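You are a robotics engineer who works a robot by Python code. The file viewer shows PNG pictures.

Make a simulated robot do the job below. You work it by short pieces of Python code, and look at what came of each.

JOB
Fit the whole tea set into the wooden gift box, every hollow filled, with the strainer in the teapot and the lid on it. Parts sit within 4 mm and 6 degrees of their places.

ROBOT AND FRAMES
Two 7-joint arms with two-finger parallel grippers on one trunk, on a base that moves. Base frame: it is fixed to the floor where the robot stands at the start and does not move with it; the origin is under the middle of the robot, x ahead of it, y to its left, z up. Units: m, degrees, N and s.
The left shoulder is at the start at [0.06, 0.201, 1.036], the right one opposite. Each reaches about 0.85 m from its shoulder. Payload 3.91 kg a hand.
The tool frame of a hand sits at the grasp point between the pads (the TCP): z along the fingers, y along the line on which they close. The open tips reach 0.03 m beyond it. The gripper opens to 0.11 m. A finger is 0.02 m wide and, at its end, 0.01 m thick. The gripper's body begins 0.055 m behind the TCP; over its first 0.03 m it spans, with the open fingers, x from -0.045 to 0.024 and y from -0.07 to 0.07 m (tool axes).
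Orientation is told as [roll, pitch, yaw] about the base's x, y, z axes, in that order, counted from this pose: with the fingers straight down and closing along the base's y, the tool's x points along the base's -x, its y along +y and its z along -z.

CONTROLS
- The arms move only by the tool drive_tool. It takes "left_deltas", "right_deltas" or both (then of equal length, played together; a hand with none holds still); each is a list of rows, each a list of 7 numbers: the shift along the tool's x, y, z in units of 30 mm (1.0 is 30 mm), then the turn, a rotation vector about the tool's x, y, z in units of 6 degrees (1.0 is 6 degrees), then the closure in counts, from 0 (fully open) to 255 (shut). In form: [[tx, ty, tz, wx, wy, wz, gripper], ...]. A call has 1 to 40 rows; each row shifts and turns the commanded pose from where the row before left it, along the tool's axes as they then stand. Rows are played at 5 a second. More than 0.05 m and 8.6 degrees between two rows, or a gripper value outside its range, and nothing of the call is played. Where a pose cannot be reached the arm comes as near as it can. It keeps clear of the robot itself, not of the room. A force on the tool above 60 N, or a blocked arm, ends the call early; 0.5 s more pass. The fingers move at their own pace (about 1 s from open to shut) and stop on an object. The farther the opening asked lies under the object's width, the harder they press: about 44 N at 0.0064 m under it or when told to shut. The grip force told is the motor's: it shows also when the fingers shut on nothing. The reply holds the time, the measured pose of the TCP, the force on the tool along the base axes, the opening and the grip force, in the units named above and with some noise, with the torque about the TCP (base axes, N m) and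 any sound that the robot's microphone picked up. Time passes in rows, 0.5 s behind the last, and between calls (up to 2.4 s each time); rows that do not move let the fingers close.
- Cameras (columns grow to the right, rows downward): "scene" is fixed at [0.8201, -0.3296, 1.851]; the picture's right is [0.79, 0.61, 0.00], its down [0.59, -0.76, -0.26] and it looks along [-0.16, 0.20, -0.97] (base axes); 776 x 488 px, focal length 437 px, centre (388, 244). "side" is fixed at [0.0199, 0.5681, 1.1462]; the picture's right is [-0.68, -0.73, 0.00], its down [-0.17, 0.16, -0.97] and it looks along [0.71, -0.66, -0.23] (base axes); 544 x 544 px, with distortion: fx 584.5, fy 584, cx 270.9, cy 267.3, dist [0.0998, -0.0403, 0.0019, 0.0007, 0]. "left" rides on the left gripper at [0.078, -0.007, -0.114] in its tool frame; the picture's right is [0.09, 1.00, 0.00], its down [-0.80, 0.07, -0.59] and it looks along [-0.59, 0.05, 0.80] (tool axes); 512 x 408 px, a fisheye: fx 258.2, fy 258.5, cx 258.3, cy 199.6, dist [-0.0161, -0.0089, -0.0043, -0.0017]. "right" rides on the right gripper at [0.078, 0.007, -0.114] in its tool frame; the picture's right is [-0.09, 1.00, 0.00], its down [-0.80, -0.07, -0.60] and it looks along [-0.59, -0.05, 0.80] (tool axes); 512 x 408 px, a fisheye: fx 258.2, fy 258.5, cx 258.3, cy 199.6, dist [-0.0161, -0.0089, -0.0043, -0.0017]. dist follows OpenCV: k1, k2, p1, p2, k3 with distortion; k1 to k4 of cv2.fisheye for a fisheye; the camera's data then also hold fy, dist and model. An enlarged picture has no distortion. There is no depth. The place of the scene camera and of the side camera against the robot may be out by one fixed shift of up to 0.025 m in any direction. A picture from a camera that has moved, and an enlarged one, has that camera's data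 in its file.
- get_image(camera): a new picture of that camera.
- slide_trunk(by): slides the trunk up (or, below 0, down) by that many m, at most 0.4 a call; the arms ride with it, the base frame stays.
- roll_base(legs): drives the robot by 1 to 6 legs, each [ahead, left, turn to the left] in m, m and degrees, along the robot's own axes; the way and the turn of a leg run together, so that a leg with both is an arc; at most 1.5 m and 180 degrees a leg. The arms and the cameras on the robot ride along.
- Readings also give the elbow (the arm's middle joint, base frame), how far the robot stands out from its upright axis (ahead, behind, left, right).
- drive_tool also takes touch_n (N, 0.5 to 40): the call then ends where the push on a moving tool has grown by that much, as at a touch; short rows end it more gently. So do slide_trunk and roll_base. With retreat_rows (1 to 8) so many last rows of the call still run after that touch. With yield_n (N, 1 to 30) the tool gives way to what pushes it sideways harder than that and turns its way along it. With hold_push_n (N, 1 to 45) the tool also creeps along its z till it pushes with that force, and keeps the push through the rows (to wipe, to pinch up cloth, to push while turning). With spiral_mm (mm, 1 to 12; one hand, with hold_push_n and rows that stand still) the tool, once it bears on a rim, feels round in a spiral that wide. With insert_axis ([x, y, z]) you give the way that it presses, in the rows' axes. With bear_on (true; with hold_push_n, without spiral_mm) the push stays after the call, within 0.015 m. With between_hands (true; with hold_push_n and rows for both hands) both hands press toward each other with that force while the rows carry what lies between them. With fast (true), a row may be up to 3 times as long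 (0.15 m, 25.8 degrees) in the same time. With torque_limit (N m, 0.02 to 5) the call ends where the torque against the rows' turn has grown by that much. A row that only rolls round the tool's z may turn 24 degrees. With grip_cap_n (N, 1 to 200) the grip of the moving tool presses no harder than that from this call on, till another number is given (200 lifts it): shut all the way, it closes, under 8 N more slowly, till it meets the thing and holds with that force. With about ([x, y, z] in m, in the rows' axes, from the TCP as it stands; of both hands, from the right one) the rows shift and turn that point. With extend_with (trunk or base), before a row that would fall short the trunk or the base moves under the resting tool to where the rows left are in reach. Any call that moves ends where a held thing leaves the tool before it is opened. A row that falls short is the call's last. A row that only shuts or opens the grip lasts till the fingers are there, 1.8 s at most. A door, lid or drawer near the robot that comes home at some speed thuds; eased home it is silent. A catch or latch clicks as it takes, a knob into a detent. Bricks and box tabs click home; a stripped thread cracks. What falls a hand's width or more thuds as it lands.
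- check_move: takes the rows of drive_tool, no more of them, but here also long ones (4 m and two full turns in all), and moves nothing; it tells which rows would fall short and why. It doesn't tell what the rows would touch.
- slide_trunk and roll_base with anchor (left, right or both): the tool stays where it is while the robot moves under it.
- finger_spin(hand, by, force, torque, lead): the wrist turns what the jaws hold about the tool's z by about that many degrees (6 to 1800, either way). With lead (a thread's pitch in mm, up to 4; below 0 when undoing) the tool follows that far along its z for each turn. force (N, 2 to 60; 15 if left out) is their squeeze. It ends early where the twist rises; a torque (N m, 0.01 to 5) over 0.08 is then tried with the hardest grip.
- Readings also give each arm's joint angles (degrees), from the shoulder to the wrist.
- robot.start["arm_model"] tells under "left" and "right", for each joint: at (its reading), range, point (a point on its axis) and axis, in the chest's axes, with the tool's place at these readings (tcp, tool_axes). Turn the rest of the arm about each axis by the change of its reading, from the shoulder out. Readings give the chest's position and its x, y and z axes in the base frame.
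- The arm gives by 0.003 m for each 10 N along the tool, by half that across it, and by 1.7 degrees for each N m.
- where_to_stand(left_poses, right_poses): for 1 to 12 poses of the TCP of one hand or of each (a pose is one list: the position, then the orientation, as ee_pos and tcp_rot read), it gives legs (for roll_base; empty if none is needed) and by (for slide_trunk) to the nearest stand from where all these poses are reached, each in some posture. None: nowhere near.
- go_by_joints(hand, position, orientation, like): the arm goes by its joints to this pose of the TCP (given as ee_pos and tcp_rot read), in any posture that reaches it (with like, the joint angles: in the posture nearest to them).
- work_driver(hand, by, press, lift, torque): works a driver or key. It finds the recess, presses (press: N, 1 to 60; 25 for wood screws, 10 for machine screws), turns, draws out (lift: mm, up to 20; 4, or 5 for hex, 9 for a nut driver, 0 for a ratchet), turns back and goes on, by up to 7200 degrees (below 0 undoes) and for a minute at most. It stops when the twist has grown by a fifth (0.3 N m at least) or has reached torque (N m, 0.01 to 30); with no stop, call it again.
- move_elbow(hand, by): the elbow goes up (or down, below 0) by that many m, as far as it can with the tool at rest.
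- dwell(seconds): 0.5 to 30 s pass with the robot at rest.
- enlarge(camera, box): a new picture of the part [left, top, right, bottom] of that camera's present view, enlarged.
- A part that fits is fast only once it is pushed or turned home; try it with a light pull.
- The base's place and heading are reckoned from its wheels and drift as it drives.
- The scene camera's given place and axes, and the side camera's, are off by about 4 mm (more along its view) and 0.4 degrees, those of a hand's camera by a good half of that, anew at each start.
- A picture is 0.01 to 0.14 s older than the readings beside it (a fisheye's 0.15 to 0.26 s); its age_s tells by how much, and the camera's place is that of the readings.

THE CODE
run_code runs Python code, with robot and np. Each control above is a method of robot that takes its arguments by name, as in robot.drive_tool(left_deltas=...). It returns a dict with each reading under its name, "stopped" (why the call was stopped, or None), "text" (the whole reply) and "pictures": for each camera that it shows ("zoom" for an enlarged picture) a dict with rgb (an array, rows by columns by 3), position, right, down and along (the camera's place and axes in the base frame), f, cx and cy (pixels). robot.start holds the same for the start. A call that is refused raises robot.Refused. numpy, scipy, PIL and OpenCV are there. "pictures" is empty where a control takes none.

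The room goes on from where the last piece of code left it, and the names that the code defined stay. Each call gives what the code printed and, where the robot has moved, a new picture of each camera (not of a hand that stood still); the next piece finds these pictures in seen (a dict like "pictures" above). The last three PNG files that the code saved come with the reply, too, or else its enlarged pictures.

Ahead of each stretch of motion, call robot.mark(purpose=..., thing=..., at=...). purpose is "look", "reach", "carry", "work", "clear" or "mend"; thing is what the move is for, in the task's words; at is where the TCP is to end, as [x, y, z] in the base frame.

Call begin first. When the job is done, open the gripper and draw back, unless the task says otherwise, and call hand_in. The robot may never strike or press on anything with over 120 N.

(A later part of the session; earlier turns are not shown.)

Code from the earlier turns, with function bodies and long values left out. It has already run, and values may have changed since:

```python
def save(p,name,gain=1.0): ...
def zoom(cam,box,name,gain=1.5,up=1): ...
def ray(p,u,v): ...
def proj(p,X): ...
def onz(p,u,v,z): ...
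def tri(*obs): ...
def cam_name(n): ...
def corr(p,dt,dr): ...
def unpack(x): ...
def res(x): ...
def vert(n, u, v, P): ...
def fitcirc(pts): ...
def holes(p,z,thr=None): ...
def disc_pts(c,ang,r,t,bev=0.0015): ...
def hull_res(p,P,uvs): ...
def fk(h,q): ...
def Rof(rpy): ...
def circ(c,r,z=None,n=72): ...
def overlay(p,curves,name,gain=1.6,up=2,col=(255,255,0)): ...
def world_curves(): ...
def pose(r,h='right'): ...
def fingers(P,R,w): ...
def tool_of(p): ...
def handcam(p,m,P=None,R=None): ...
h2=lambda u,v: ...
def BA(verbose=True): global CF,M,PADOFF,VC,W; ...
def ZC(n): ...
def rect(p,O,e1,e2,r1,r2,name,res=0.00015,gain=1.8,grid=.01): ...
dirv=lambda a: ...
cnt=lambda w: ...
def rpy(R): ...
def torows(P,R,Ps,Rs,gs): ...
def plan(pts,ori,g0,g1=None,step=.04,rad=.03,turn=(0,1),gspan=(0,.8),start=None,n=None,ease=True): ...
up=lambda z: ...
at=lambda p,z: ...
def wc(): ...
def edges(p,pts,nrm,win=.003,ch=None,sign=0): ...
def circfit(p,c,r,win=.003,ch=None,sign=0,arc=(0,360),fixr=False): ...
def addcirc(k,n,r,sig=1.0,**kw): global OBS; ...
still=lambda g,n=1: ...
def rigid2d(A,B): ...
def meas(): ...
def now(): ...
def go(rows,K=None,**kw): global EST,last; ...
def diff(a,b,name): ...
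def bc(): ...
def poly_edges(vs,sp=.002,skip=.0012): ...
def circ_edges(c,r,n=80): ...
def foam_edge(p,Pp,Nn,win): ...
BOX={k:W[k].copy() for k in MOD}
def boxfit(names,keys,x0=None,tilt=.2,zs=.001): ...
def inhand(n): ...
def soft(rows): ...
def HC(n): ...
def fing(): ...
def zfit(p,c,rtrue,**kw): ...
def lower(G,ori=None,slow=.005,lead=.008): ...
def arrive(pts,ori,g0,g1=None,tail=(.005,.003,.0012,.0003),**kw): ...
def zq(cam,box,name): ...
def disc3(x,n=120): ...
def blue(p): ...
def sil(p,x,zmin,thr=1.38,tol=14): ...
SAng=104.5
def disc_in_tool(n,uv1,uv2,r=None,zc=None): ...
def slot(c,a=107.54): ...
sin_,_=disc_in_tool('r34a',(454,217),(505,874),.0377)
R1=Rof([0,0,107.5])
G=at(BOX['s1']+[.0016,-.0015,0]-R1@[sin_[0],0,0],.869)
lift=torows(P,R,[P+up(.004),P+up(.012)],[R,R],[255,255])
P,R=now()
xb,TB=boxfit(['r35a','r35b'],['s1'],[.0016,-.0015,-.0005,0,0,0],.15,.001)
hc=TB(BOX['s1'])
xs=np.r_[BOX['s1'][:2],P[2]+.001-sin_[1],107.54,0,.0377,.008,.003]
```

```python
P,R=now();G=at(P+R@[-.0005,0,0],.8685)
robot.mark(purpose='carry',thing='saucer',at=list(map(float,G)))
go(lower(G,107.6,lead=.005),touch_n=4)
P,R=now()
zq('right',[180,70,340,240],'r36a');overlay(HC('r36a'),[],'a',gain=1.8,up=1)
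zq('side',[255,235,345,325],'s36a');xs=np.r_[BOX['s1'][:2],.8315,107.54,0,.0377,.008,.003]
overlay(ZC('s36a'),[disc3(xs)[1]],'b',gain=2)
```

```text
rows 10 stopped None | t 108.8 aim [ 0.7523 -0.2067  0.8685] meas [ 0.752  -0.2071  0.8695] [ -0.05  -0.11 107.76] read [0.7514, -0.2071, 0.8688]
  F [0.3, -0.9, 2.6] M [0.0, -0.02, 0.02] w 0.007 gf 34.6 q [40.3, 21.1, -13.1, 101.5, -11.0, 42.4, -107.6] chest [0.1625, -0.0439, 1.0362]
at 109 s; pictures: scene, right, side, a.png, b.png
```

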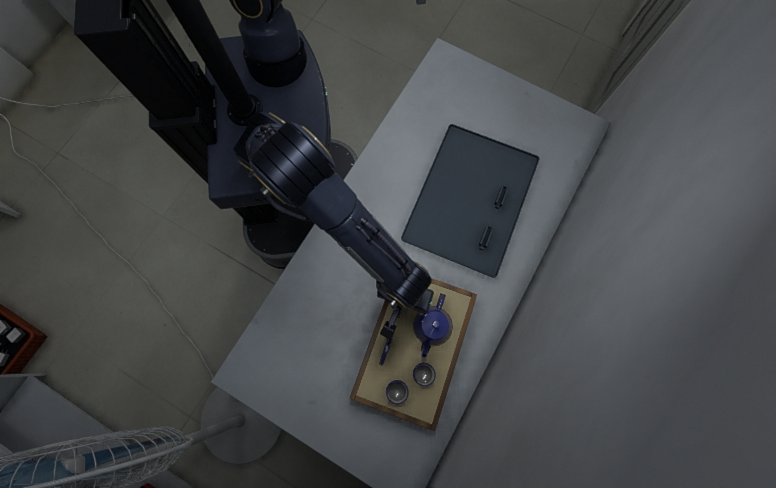

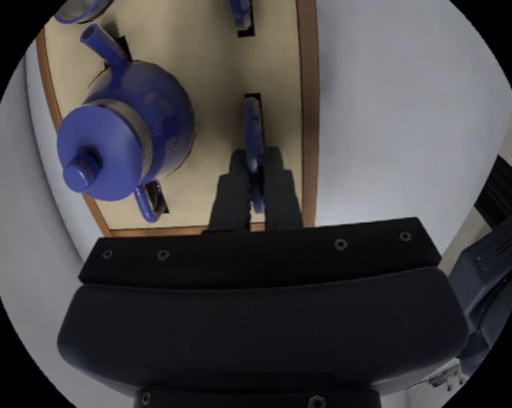

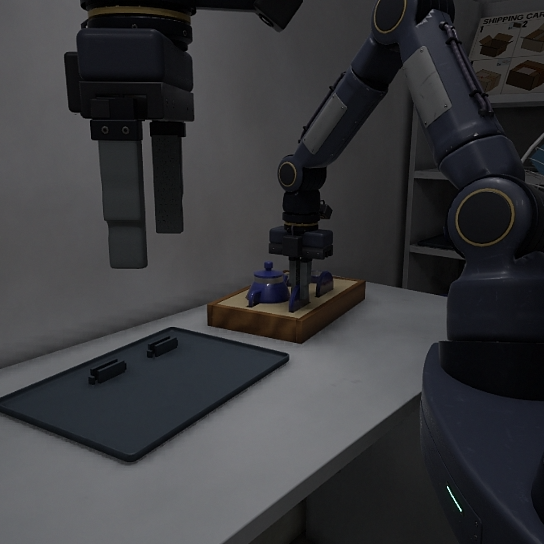

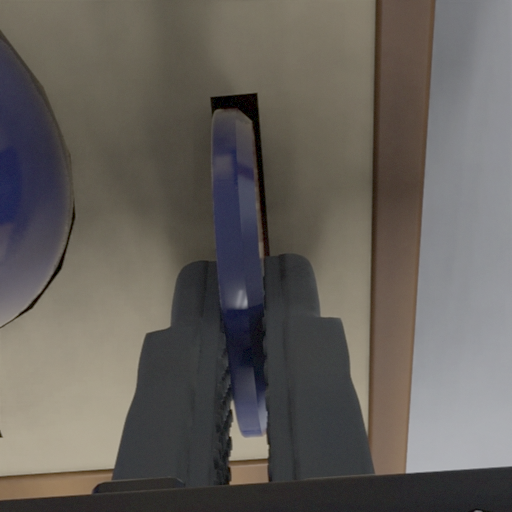

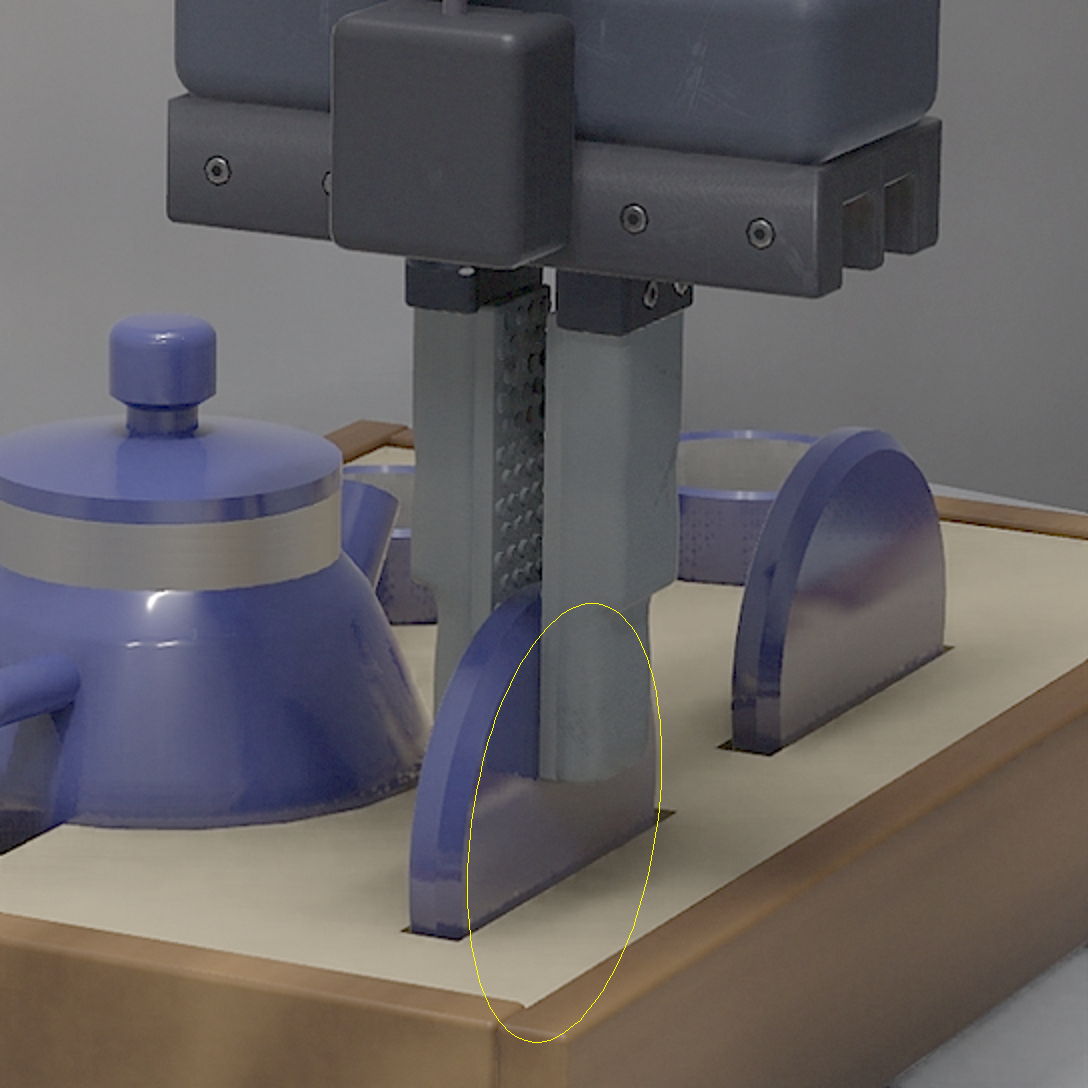

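```python
P,R=now();G=np.array([.66,-.04,1.07])
robot.mark(purpose='clear',thing='saucer',at=list(map(float,G)))
go(still(cnt(.03)))
P,R=now()
go(plan([at(P,.99),G],None,cnt(.03),0,rad=.06,gspan=(.25,.7)))
zq('scene',[365,270,480,410],'tend');zq('side',[235,240,345,330],'send');zq('scene',[365,280,430,370],'tend2');zq('scene',[400,285,470,360],'tend3');zq('scene',[380,355,445,410],'tend4');zq('side',[265,240,355,330],'send2')
for k in('H1','H2'):
    c=circfit(ZC('tend4'),at(BOX[k],.839),.022,sign=1,ch=[-1,-.3,1],win=.002);print(k,(c[0]-BOX[k])[:2]*1000,c[1:])
c=circfit(ZC('tend3'),[.8425,-.2098,.873],.030,win=.0012,fixr=True);print('lid from pot axis',(c[0][:2]-[.8407,-.2096])*1000,c[1:])
ds=[disc3(np.r_[BOX[k][:2],.8315,107.54,0,.0377,.008,.003]) for k in('s1','s2')]
overlay(ZC('tend'),[],'a');overlay(ZC('send2'),[d[1] for d in ds],'b',gain=2);overlay(ZC('tend2'),[d[1] for d in ds]+[d[0] for d in ds],'c')
```

```text
rows 1 stopped None | t 109.6 aim [ 0.7522 -0.2068  0.8688] meas [ 0.7526 -0.2063  0.8679] [  0.01  -0.17 107.79] read [0.7523, -0.2059, 0.8677]
  F [0.1, 0.5, 0.1] M [0.0, -0.03, -0.01] w 0.0303 gf 0.0 q [40.3, 21.3, -13.1, 101.5, -11.0, 42.2, -107.5] chest [0.1626, -0.0439, 1.0361]
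   ['right_mean force: [0.47, -0.5, 1.17]']
rows 11 stopped None | t 112.2 aim [ 0.66 -0.04  1.07] meas [ 0.6593 -0.0387  1.0709] [ -0.2   -0.18 107.67] read [0.6591, -0.0383, 1.0705]
  F [1.1, 0.6, -0.3] M [0.02, 0.0, 0.01] w 0.1102 gf 0.0 q [14.9, -1.1, 4.1, 102.6, -20.2, 75.1, -68.9] chest [0.1622, -0.0436, 1.0362]
H1 [ 0.8039 -0.4721] (np.float64(0.02196), 0.04, 90)
H2 [ 0.4478 -0.0914] (np.float64(0.02196), 0.04, 90)
lid from pot axis [ 1.9009 -0.4645] (0.03, 0.14, 90)
at 112 s; pictures: scene, right, side, a.png, b.png, c.png
```

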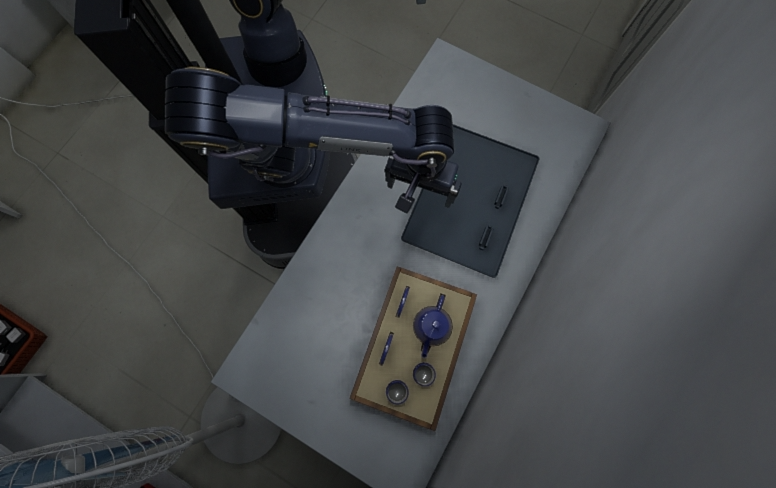

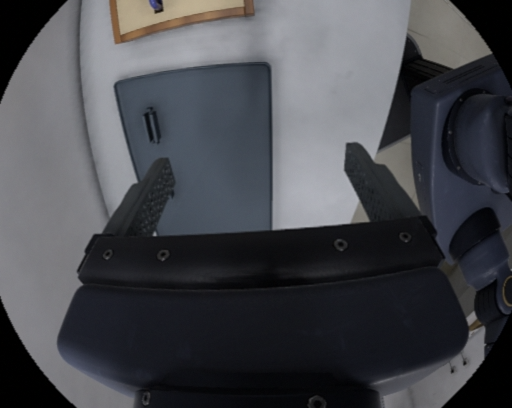

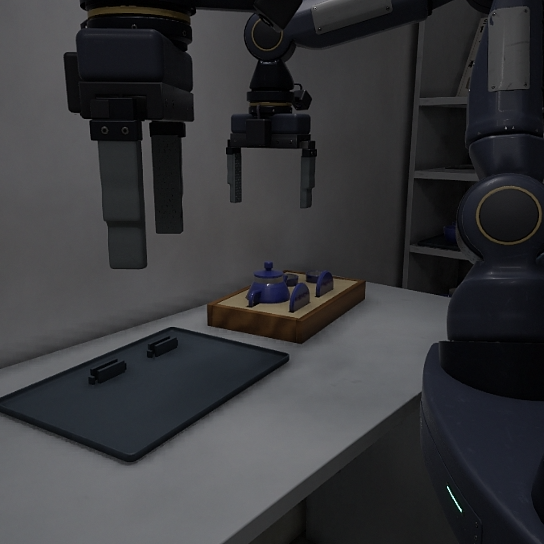

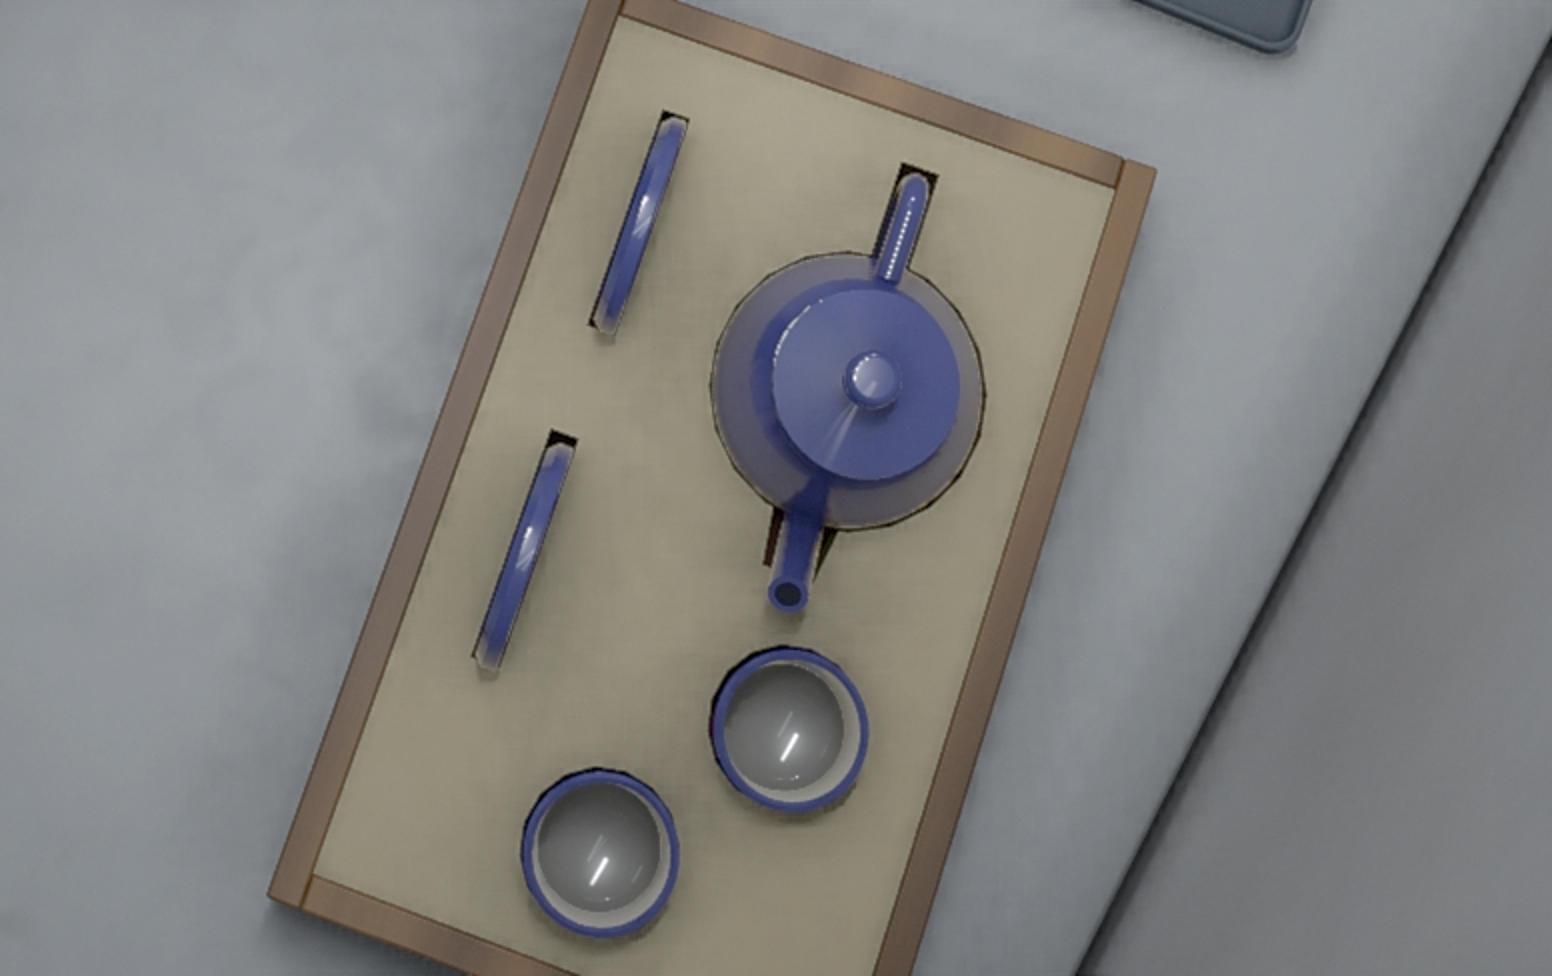

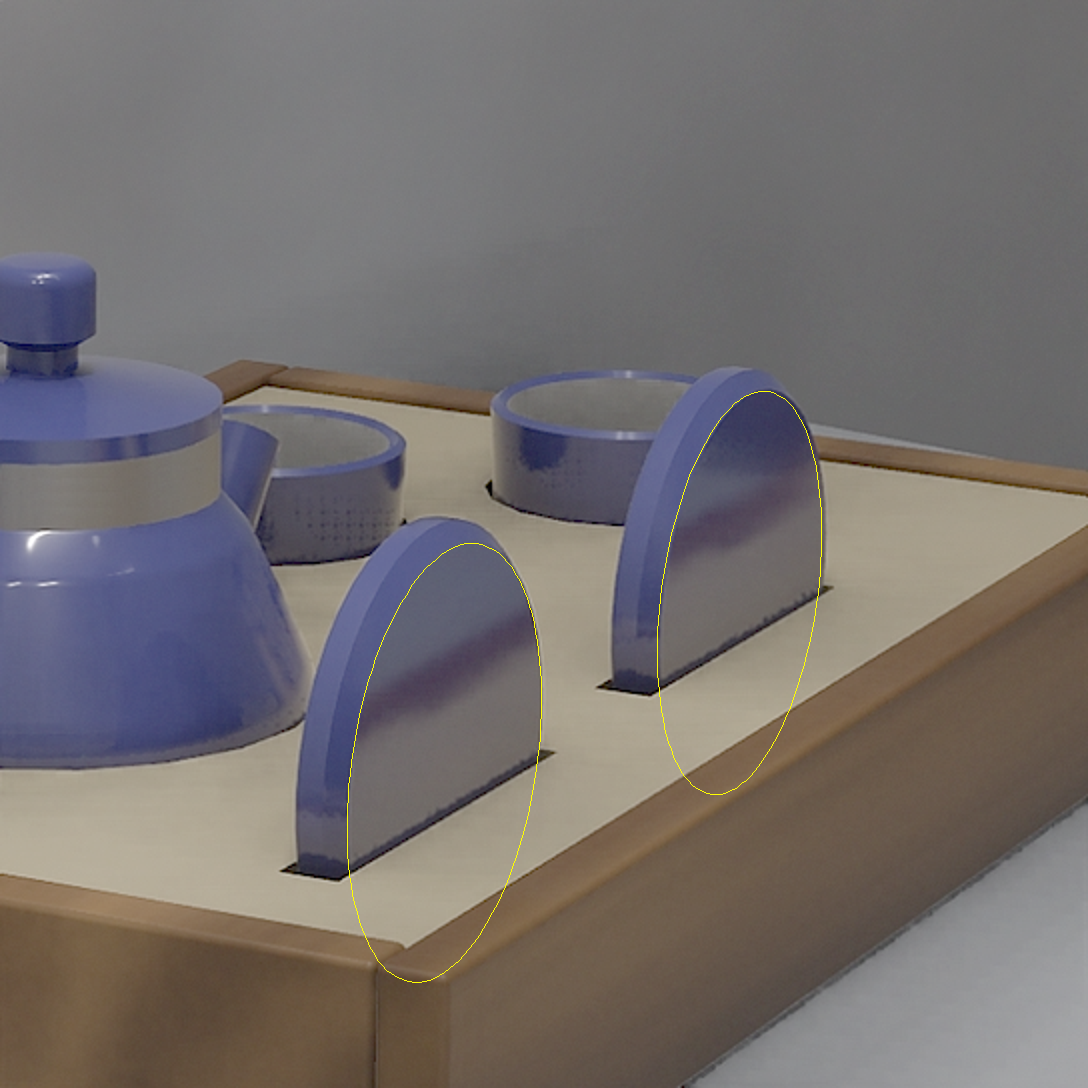

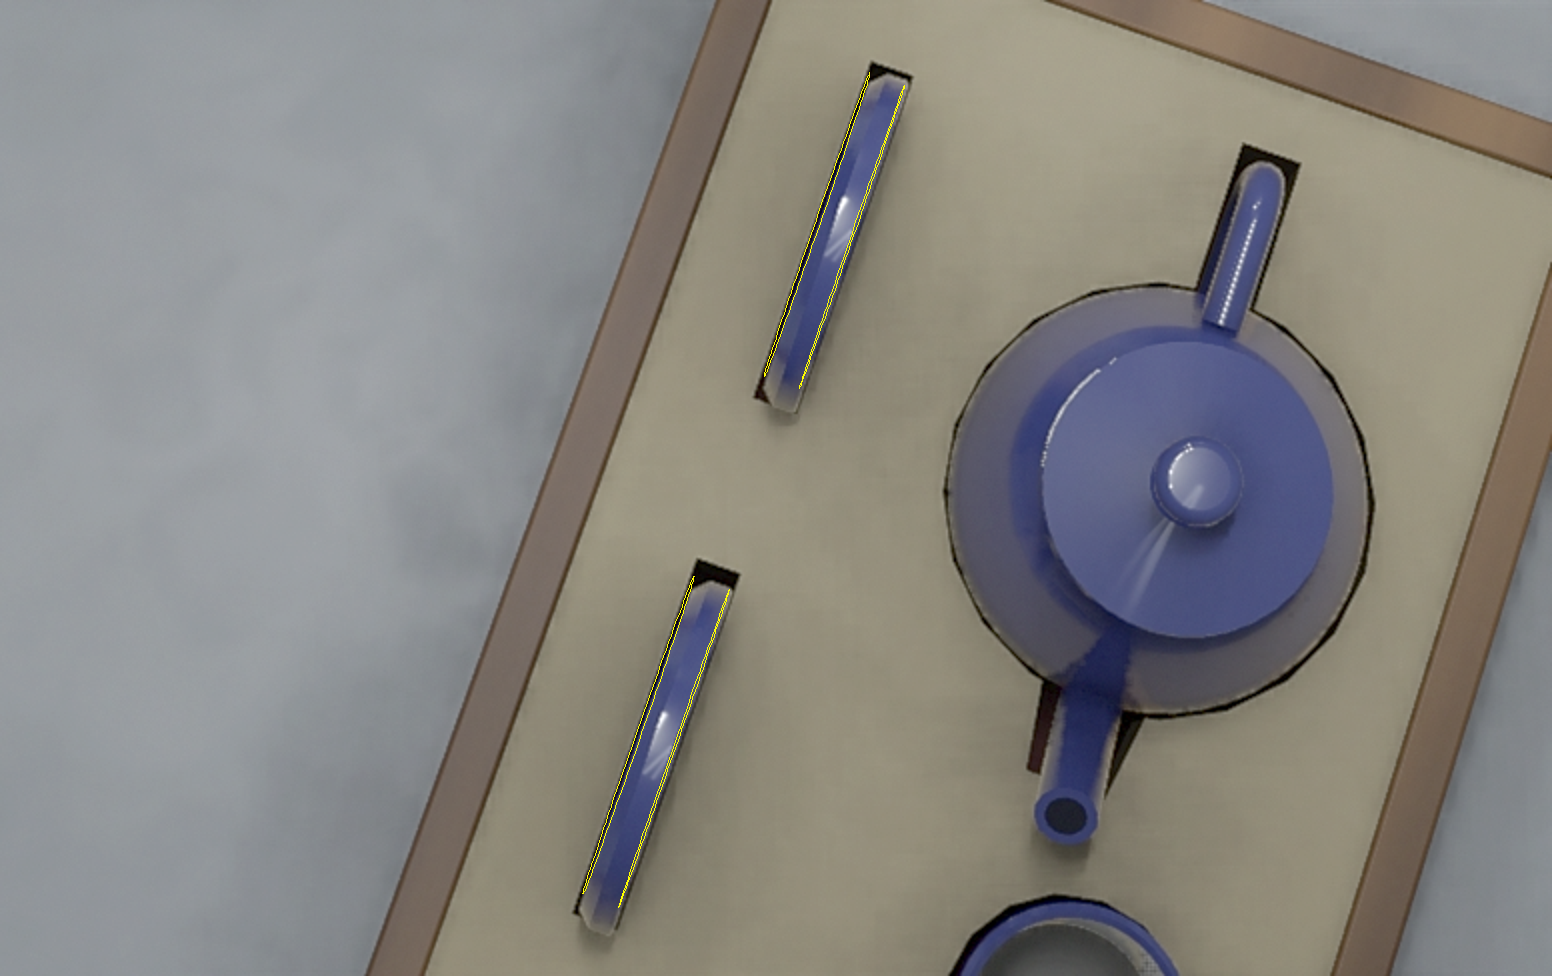

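```python
for k,a,b in(('s1',(893,76),(788,411)),('s2',(718,583),(603,935))):
    A,B=onz(ZC('tend2'),*h2(*a),.8315),onz(ZC('tend2'),*h2(*b),.8315);print(k,'along slot mm',round(1000*((A+B)/2-BOX[k])@dirv(107.54),1),'dia',np.linalg.norm(A-B))
```

```text
s1 along slot mm -1.9 dia 0.07644370101050071
s2 along slot mm -3.0 dia 0.07624315191663804
at 112 s; pictures: none, as the robot has not moved
```

```python
zq('scene',[362,323,412,373],'tz2');zq('scene',[378,277,428,327],'tz1')
rect(ZC('tz2'),at(BOX['s2'],.8315),dirv(107.54),dirv(197.54),(-.048,.048),(-.012,.012),'a',res=.00007,grid=.005,gain=1.5)
rect(ZC('tz1'),at(BOX['s1'],.8315),dirv(107.54),dirv(197.54),(-.048,.048),(-.012,.012),'b',res=.00007,grid=.005,gain=1.5)
rect(ZC('tbox2'),at(BOX['s2'],.8315),dirv(107.54),dirv(197.54),(-.048,.048),(-.012,.012),'c',res=.00007,grid=.005,gain=1.5)
```

```text
at 112 s; pictures: a.png, b.png, c.png
```

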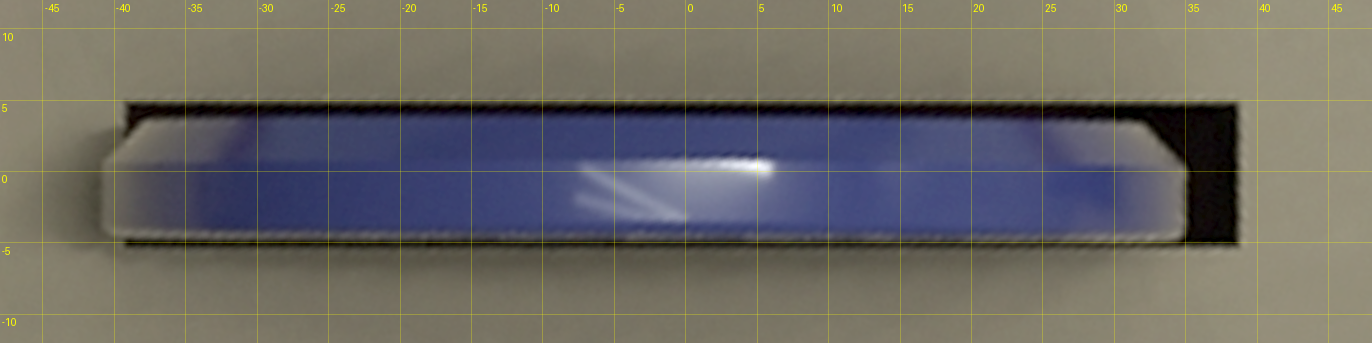

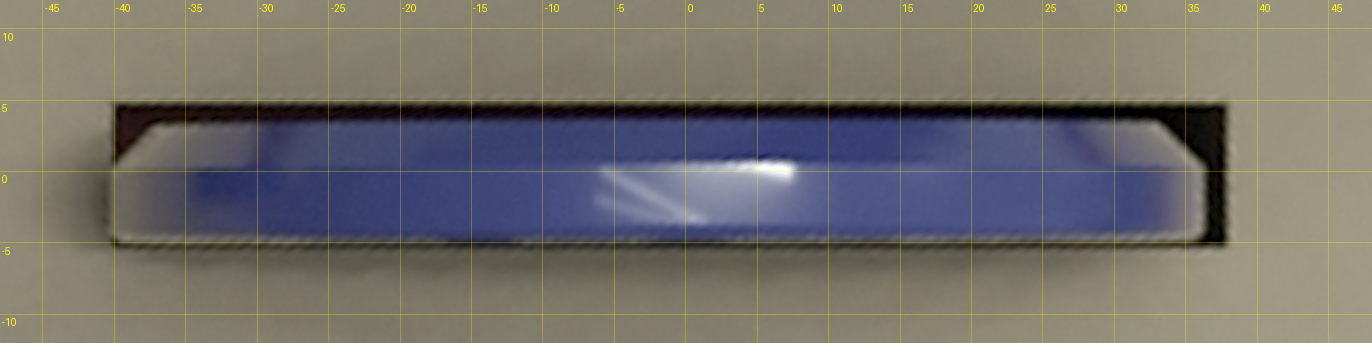

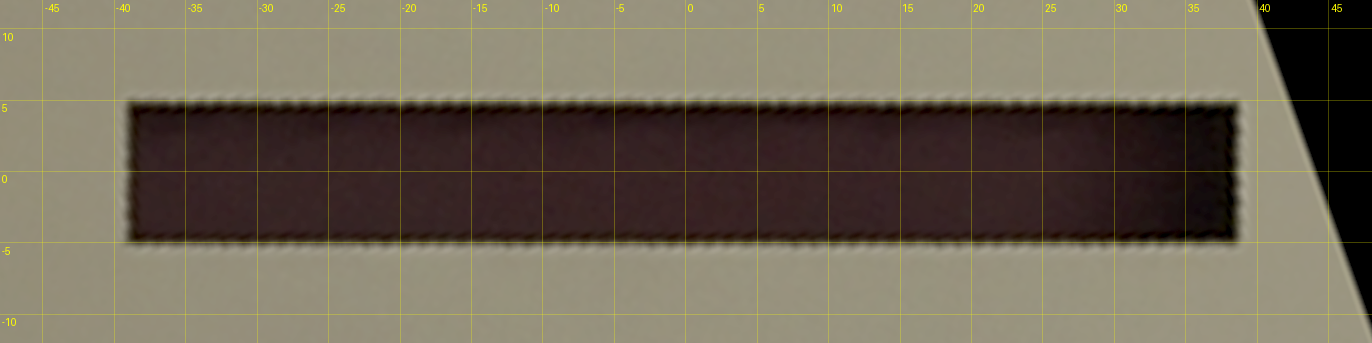

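Request:
hand_in()

```text
Handed in.
```

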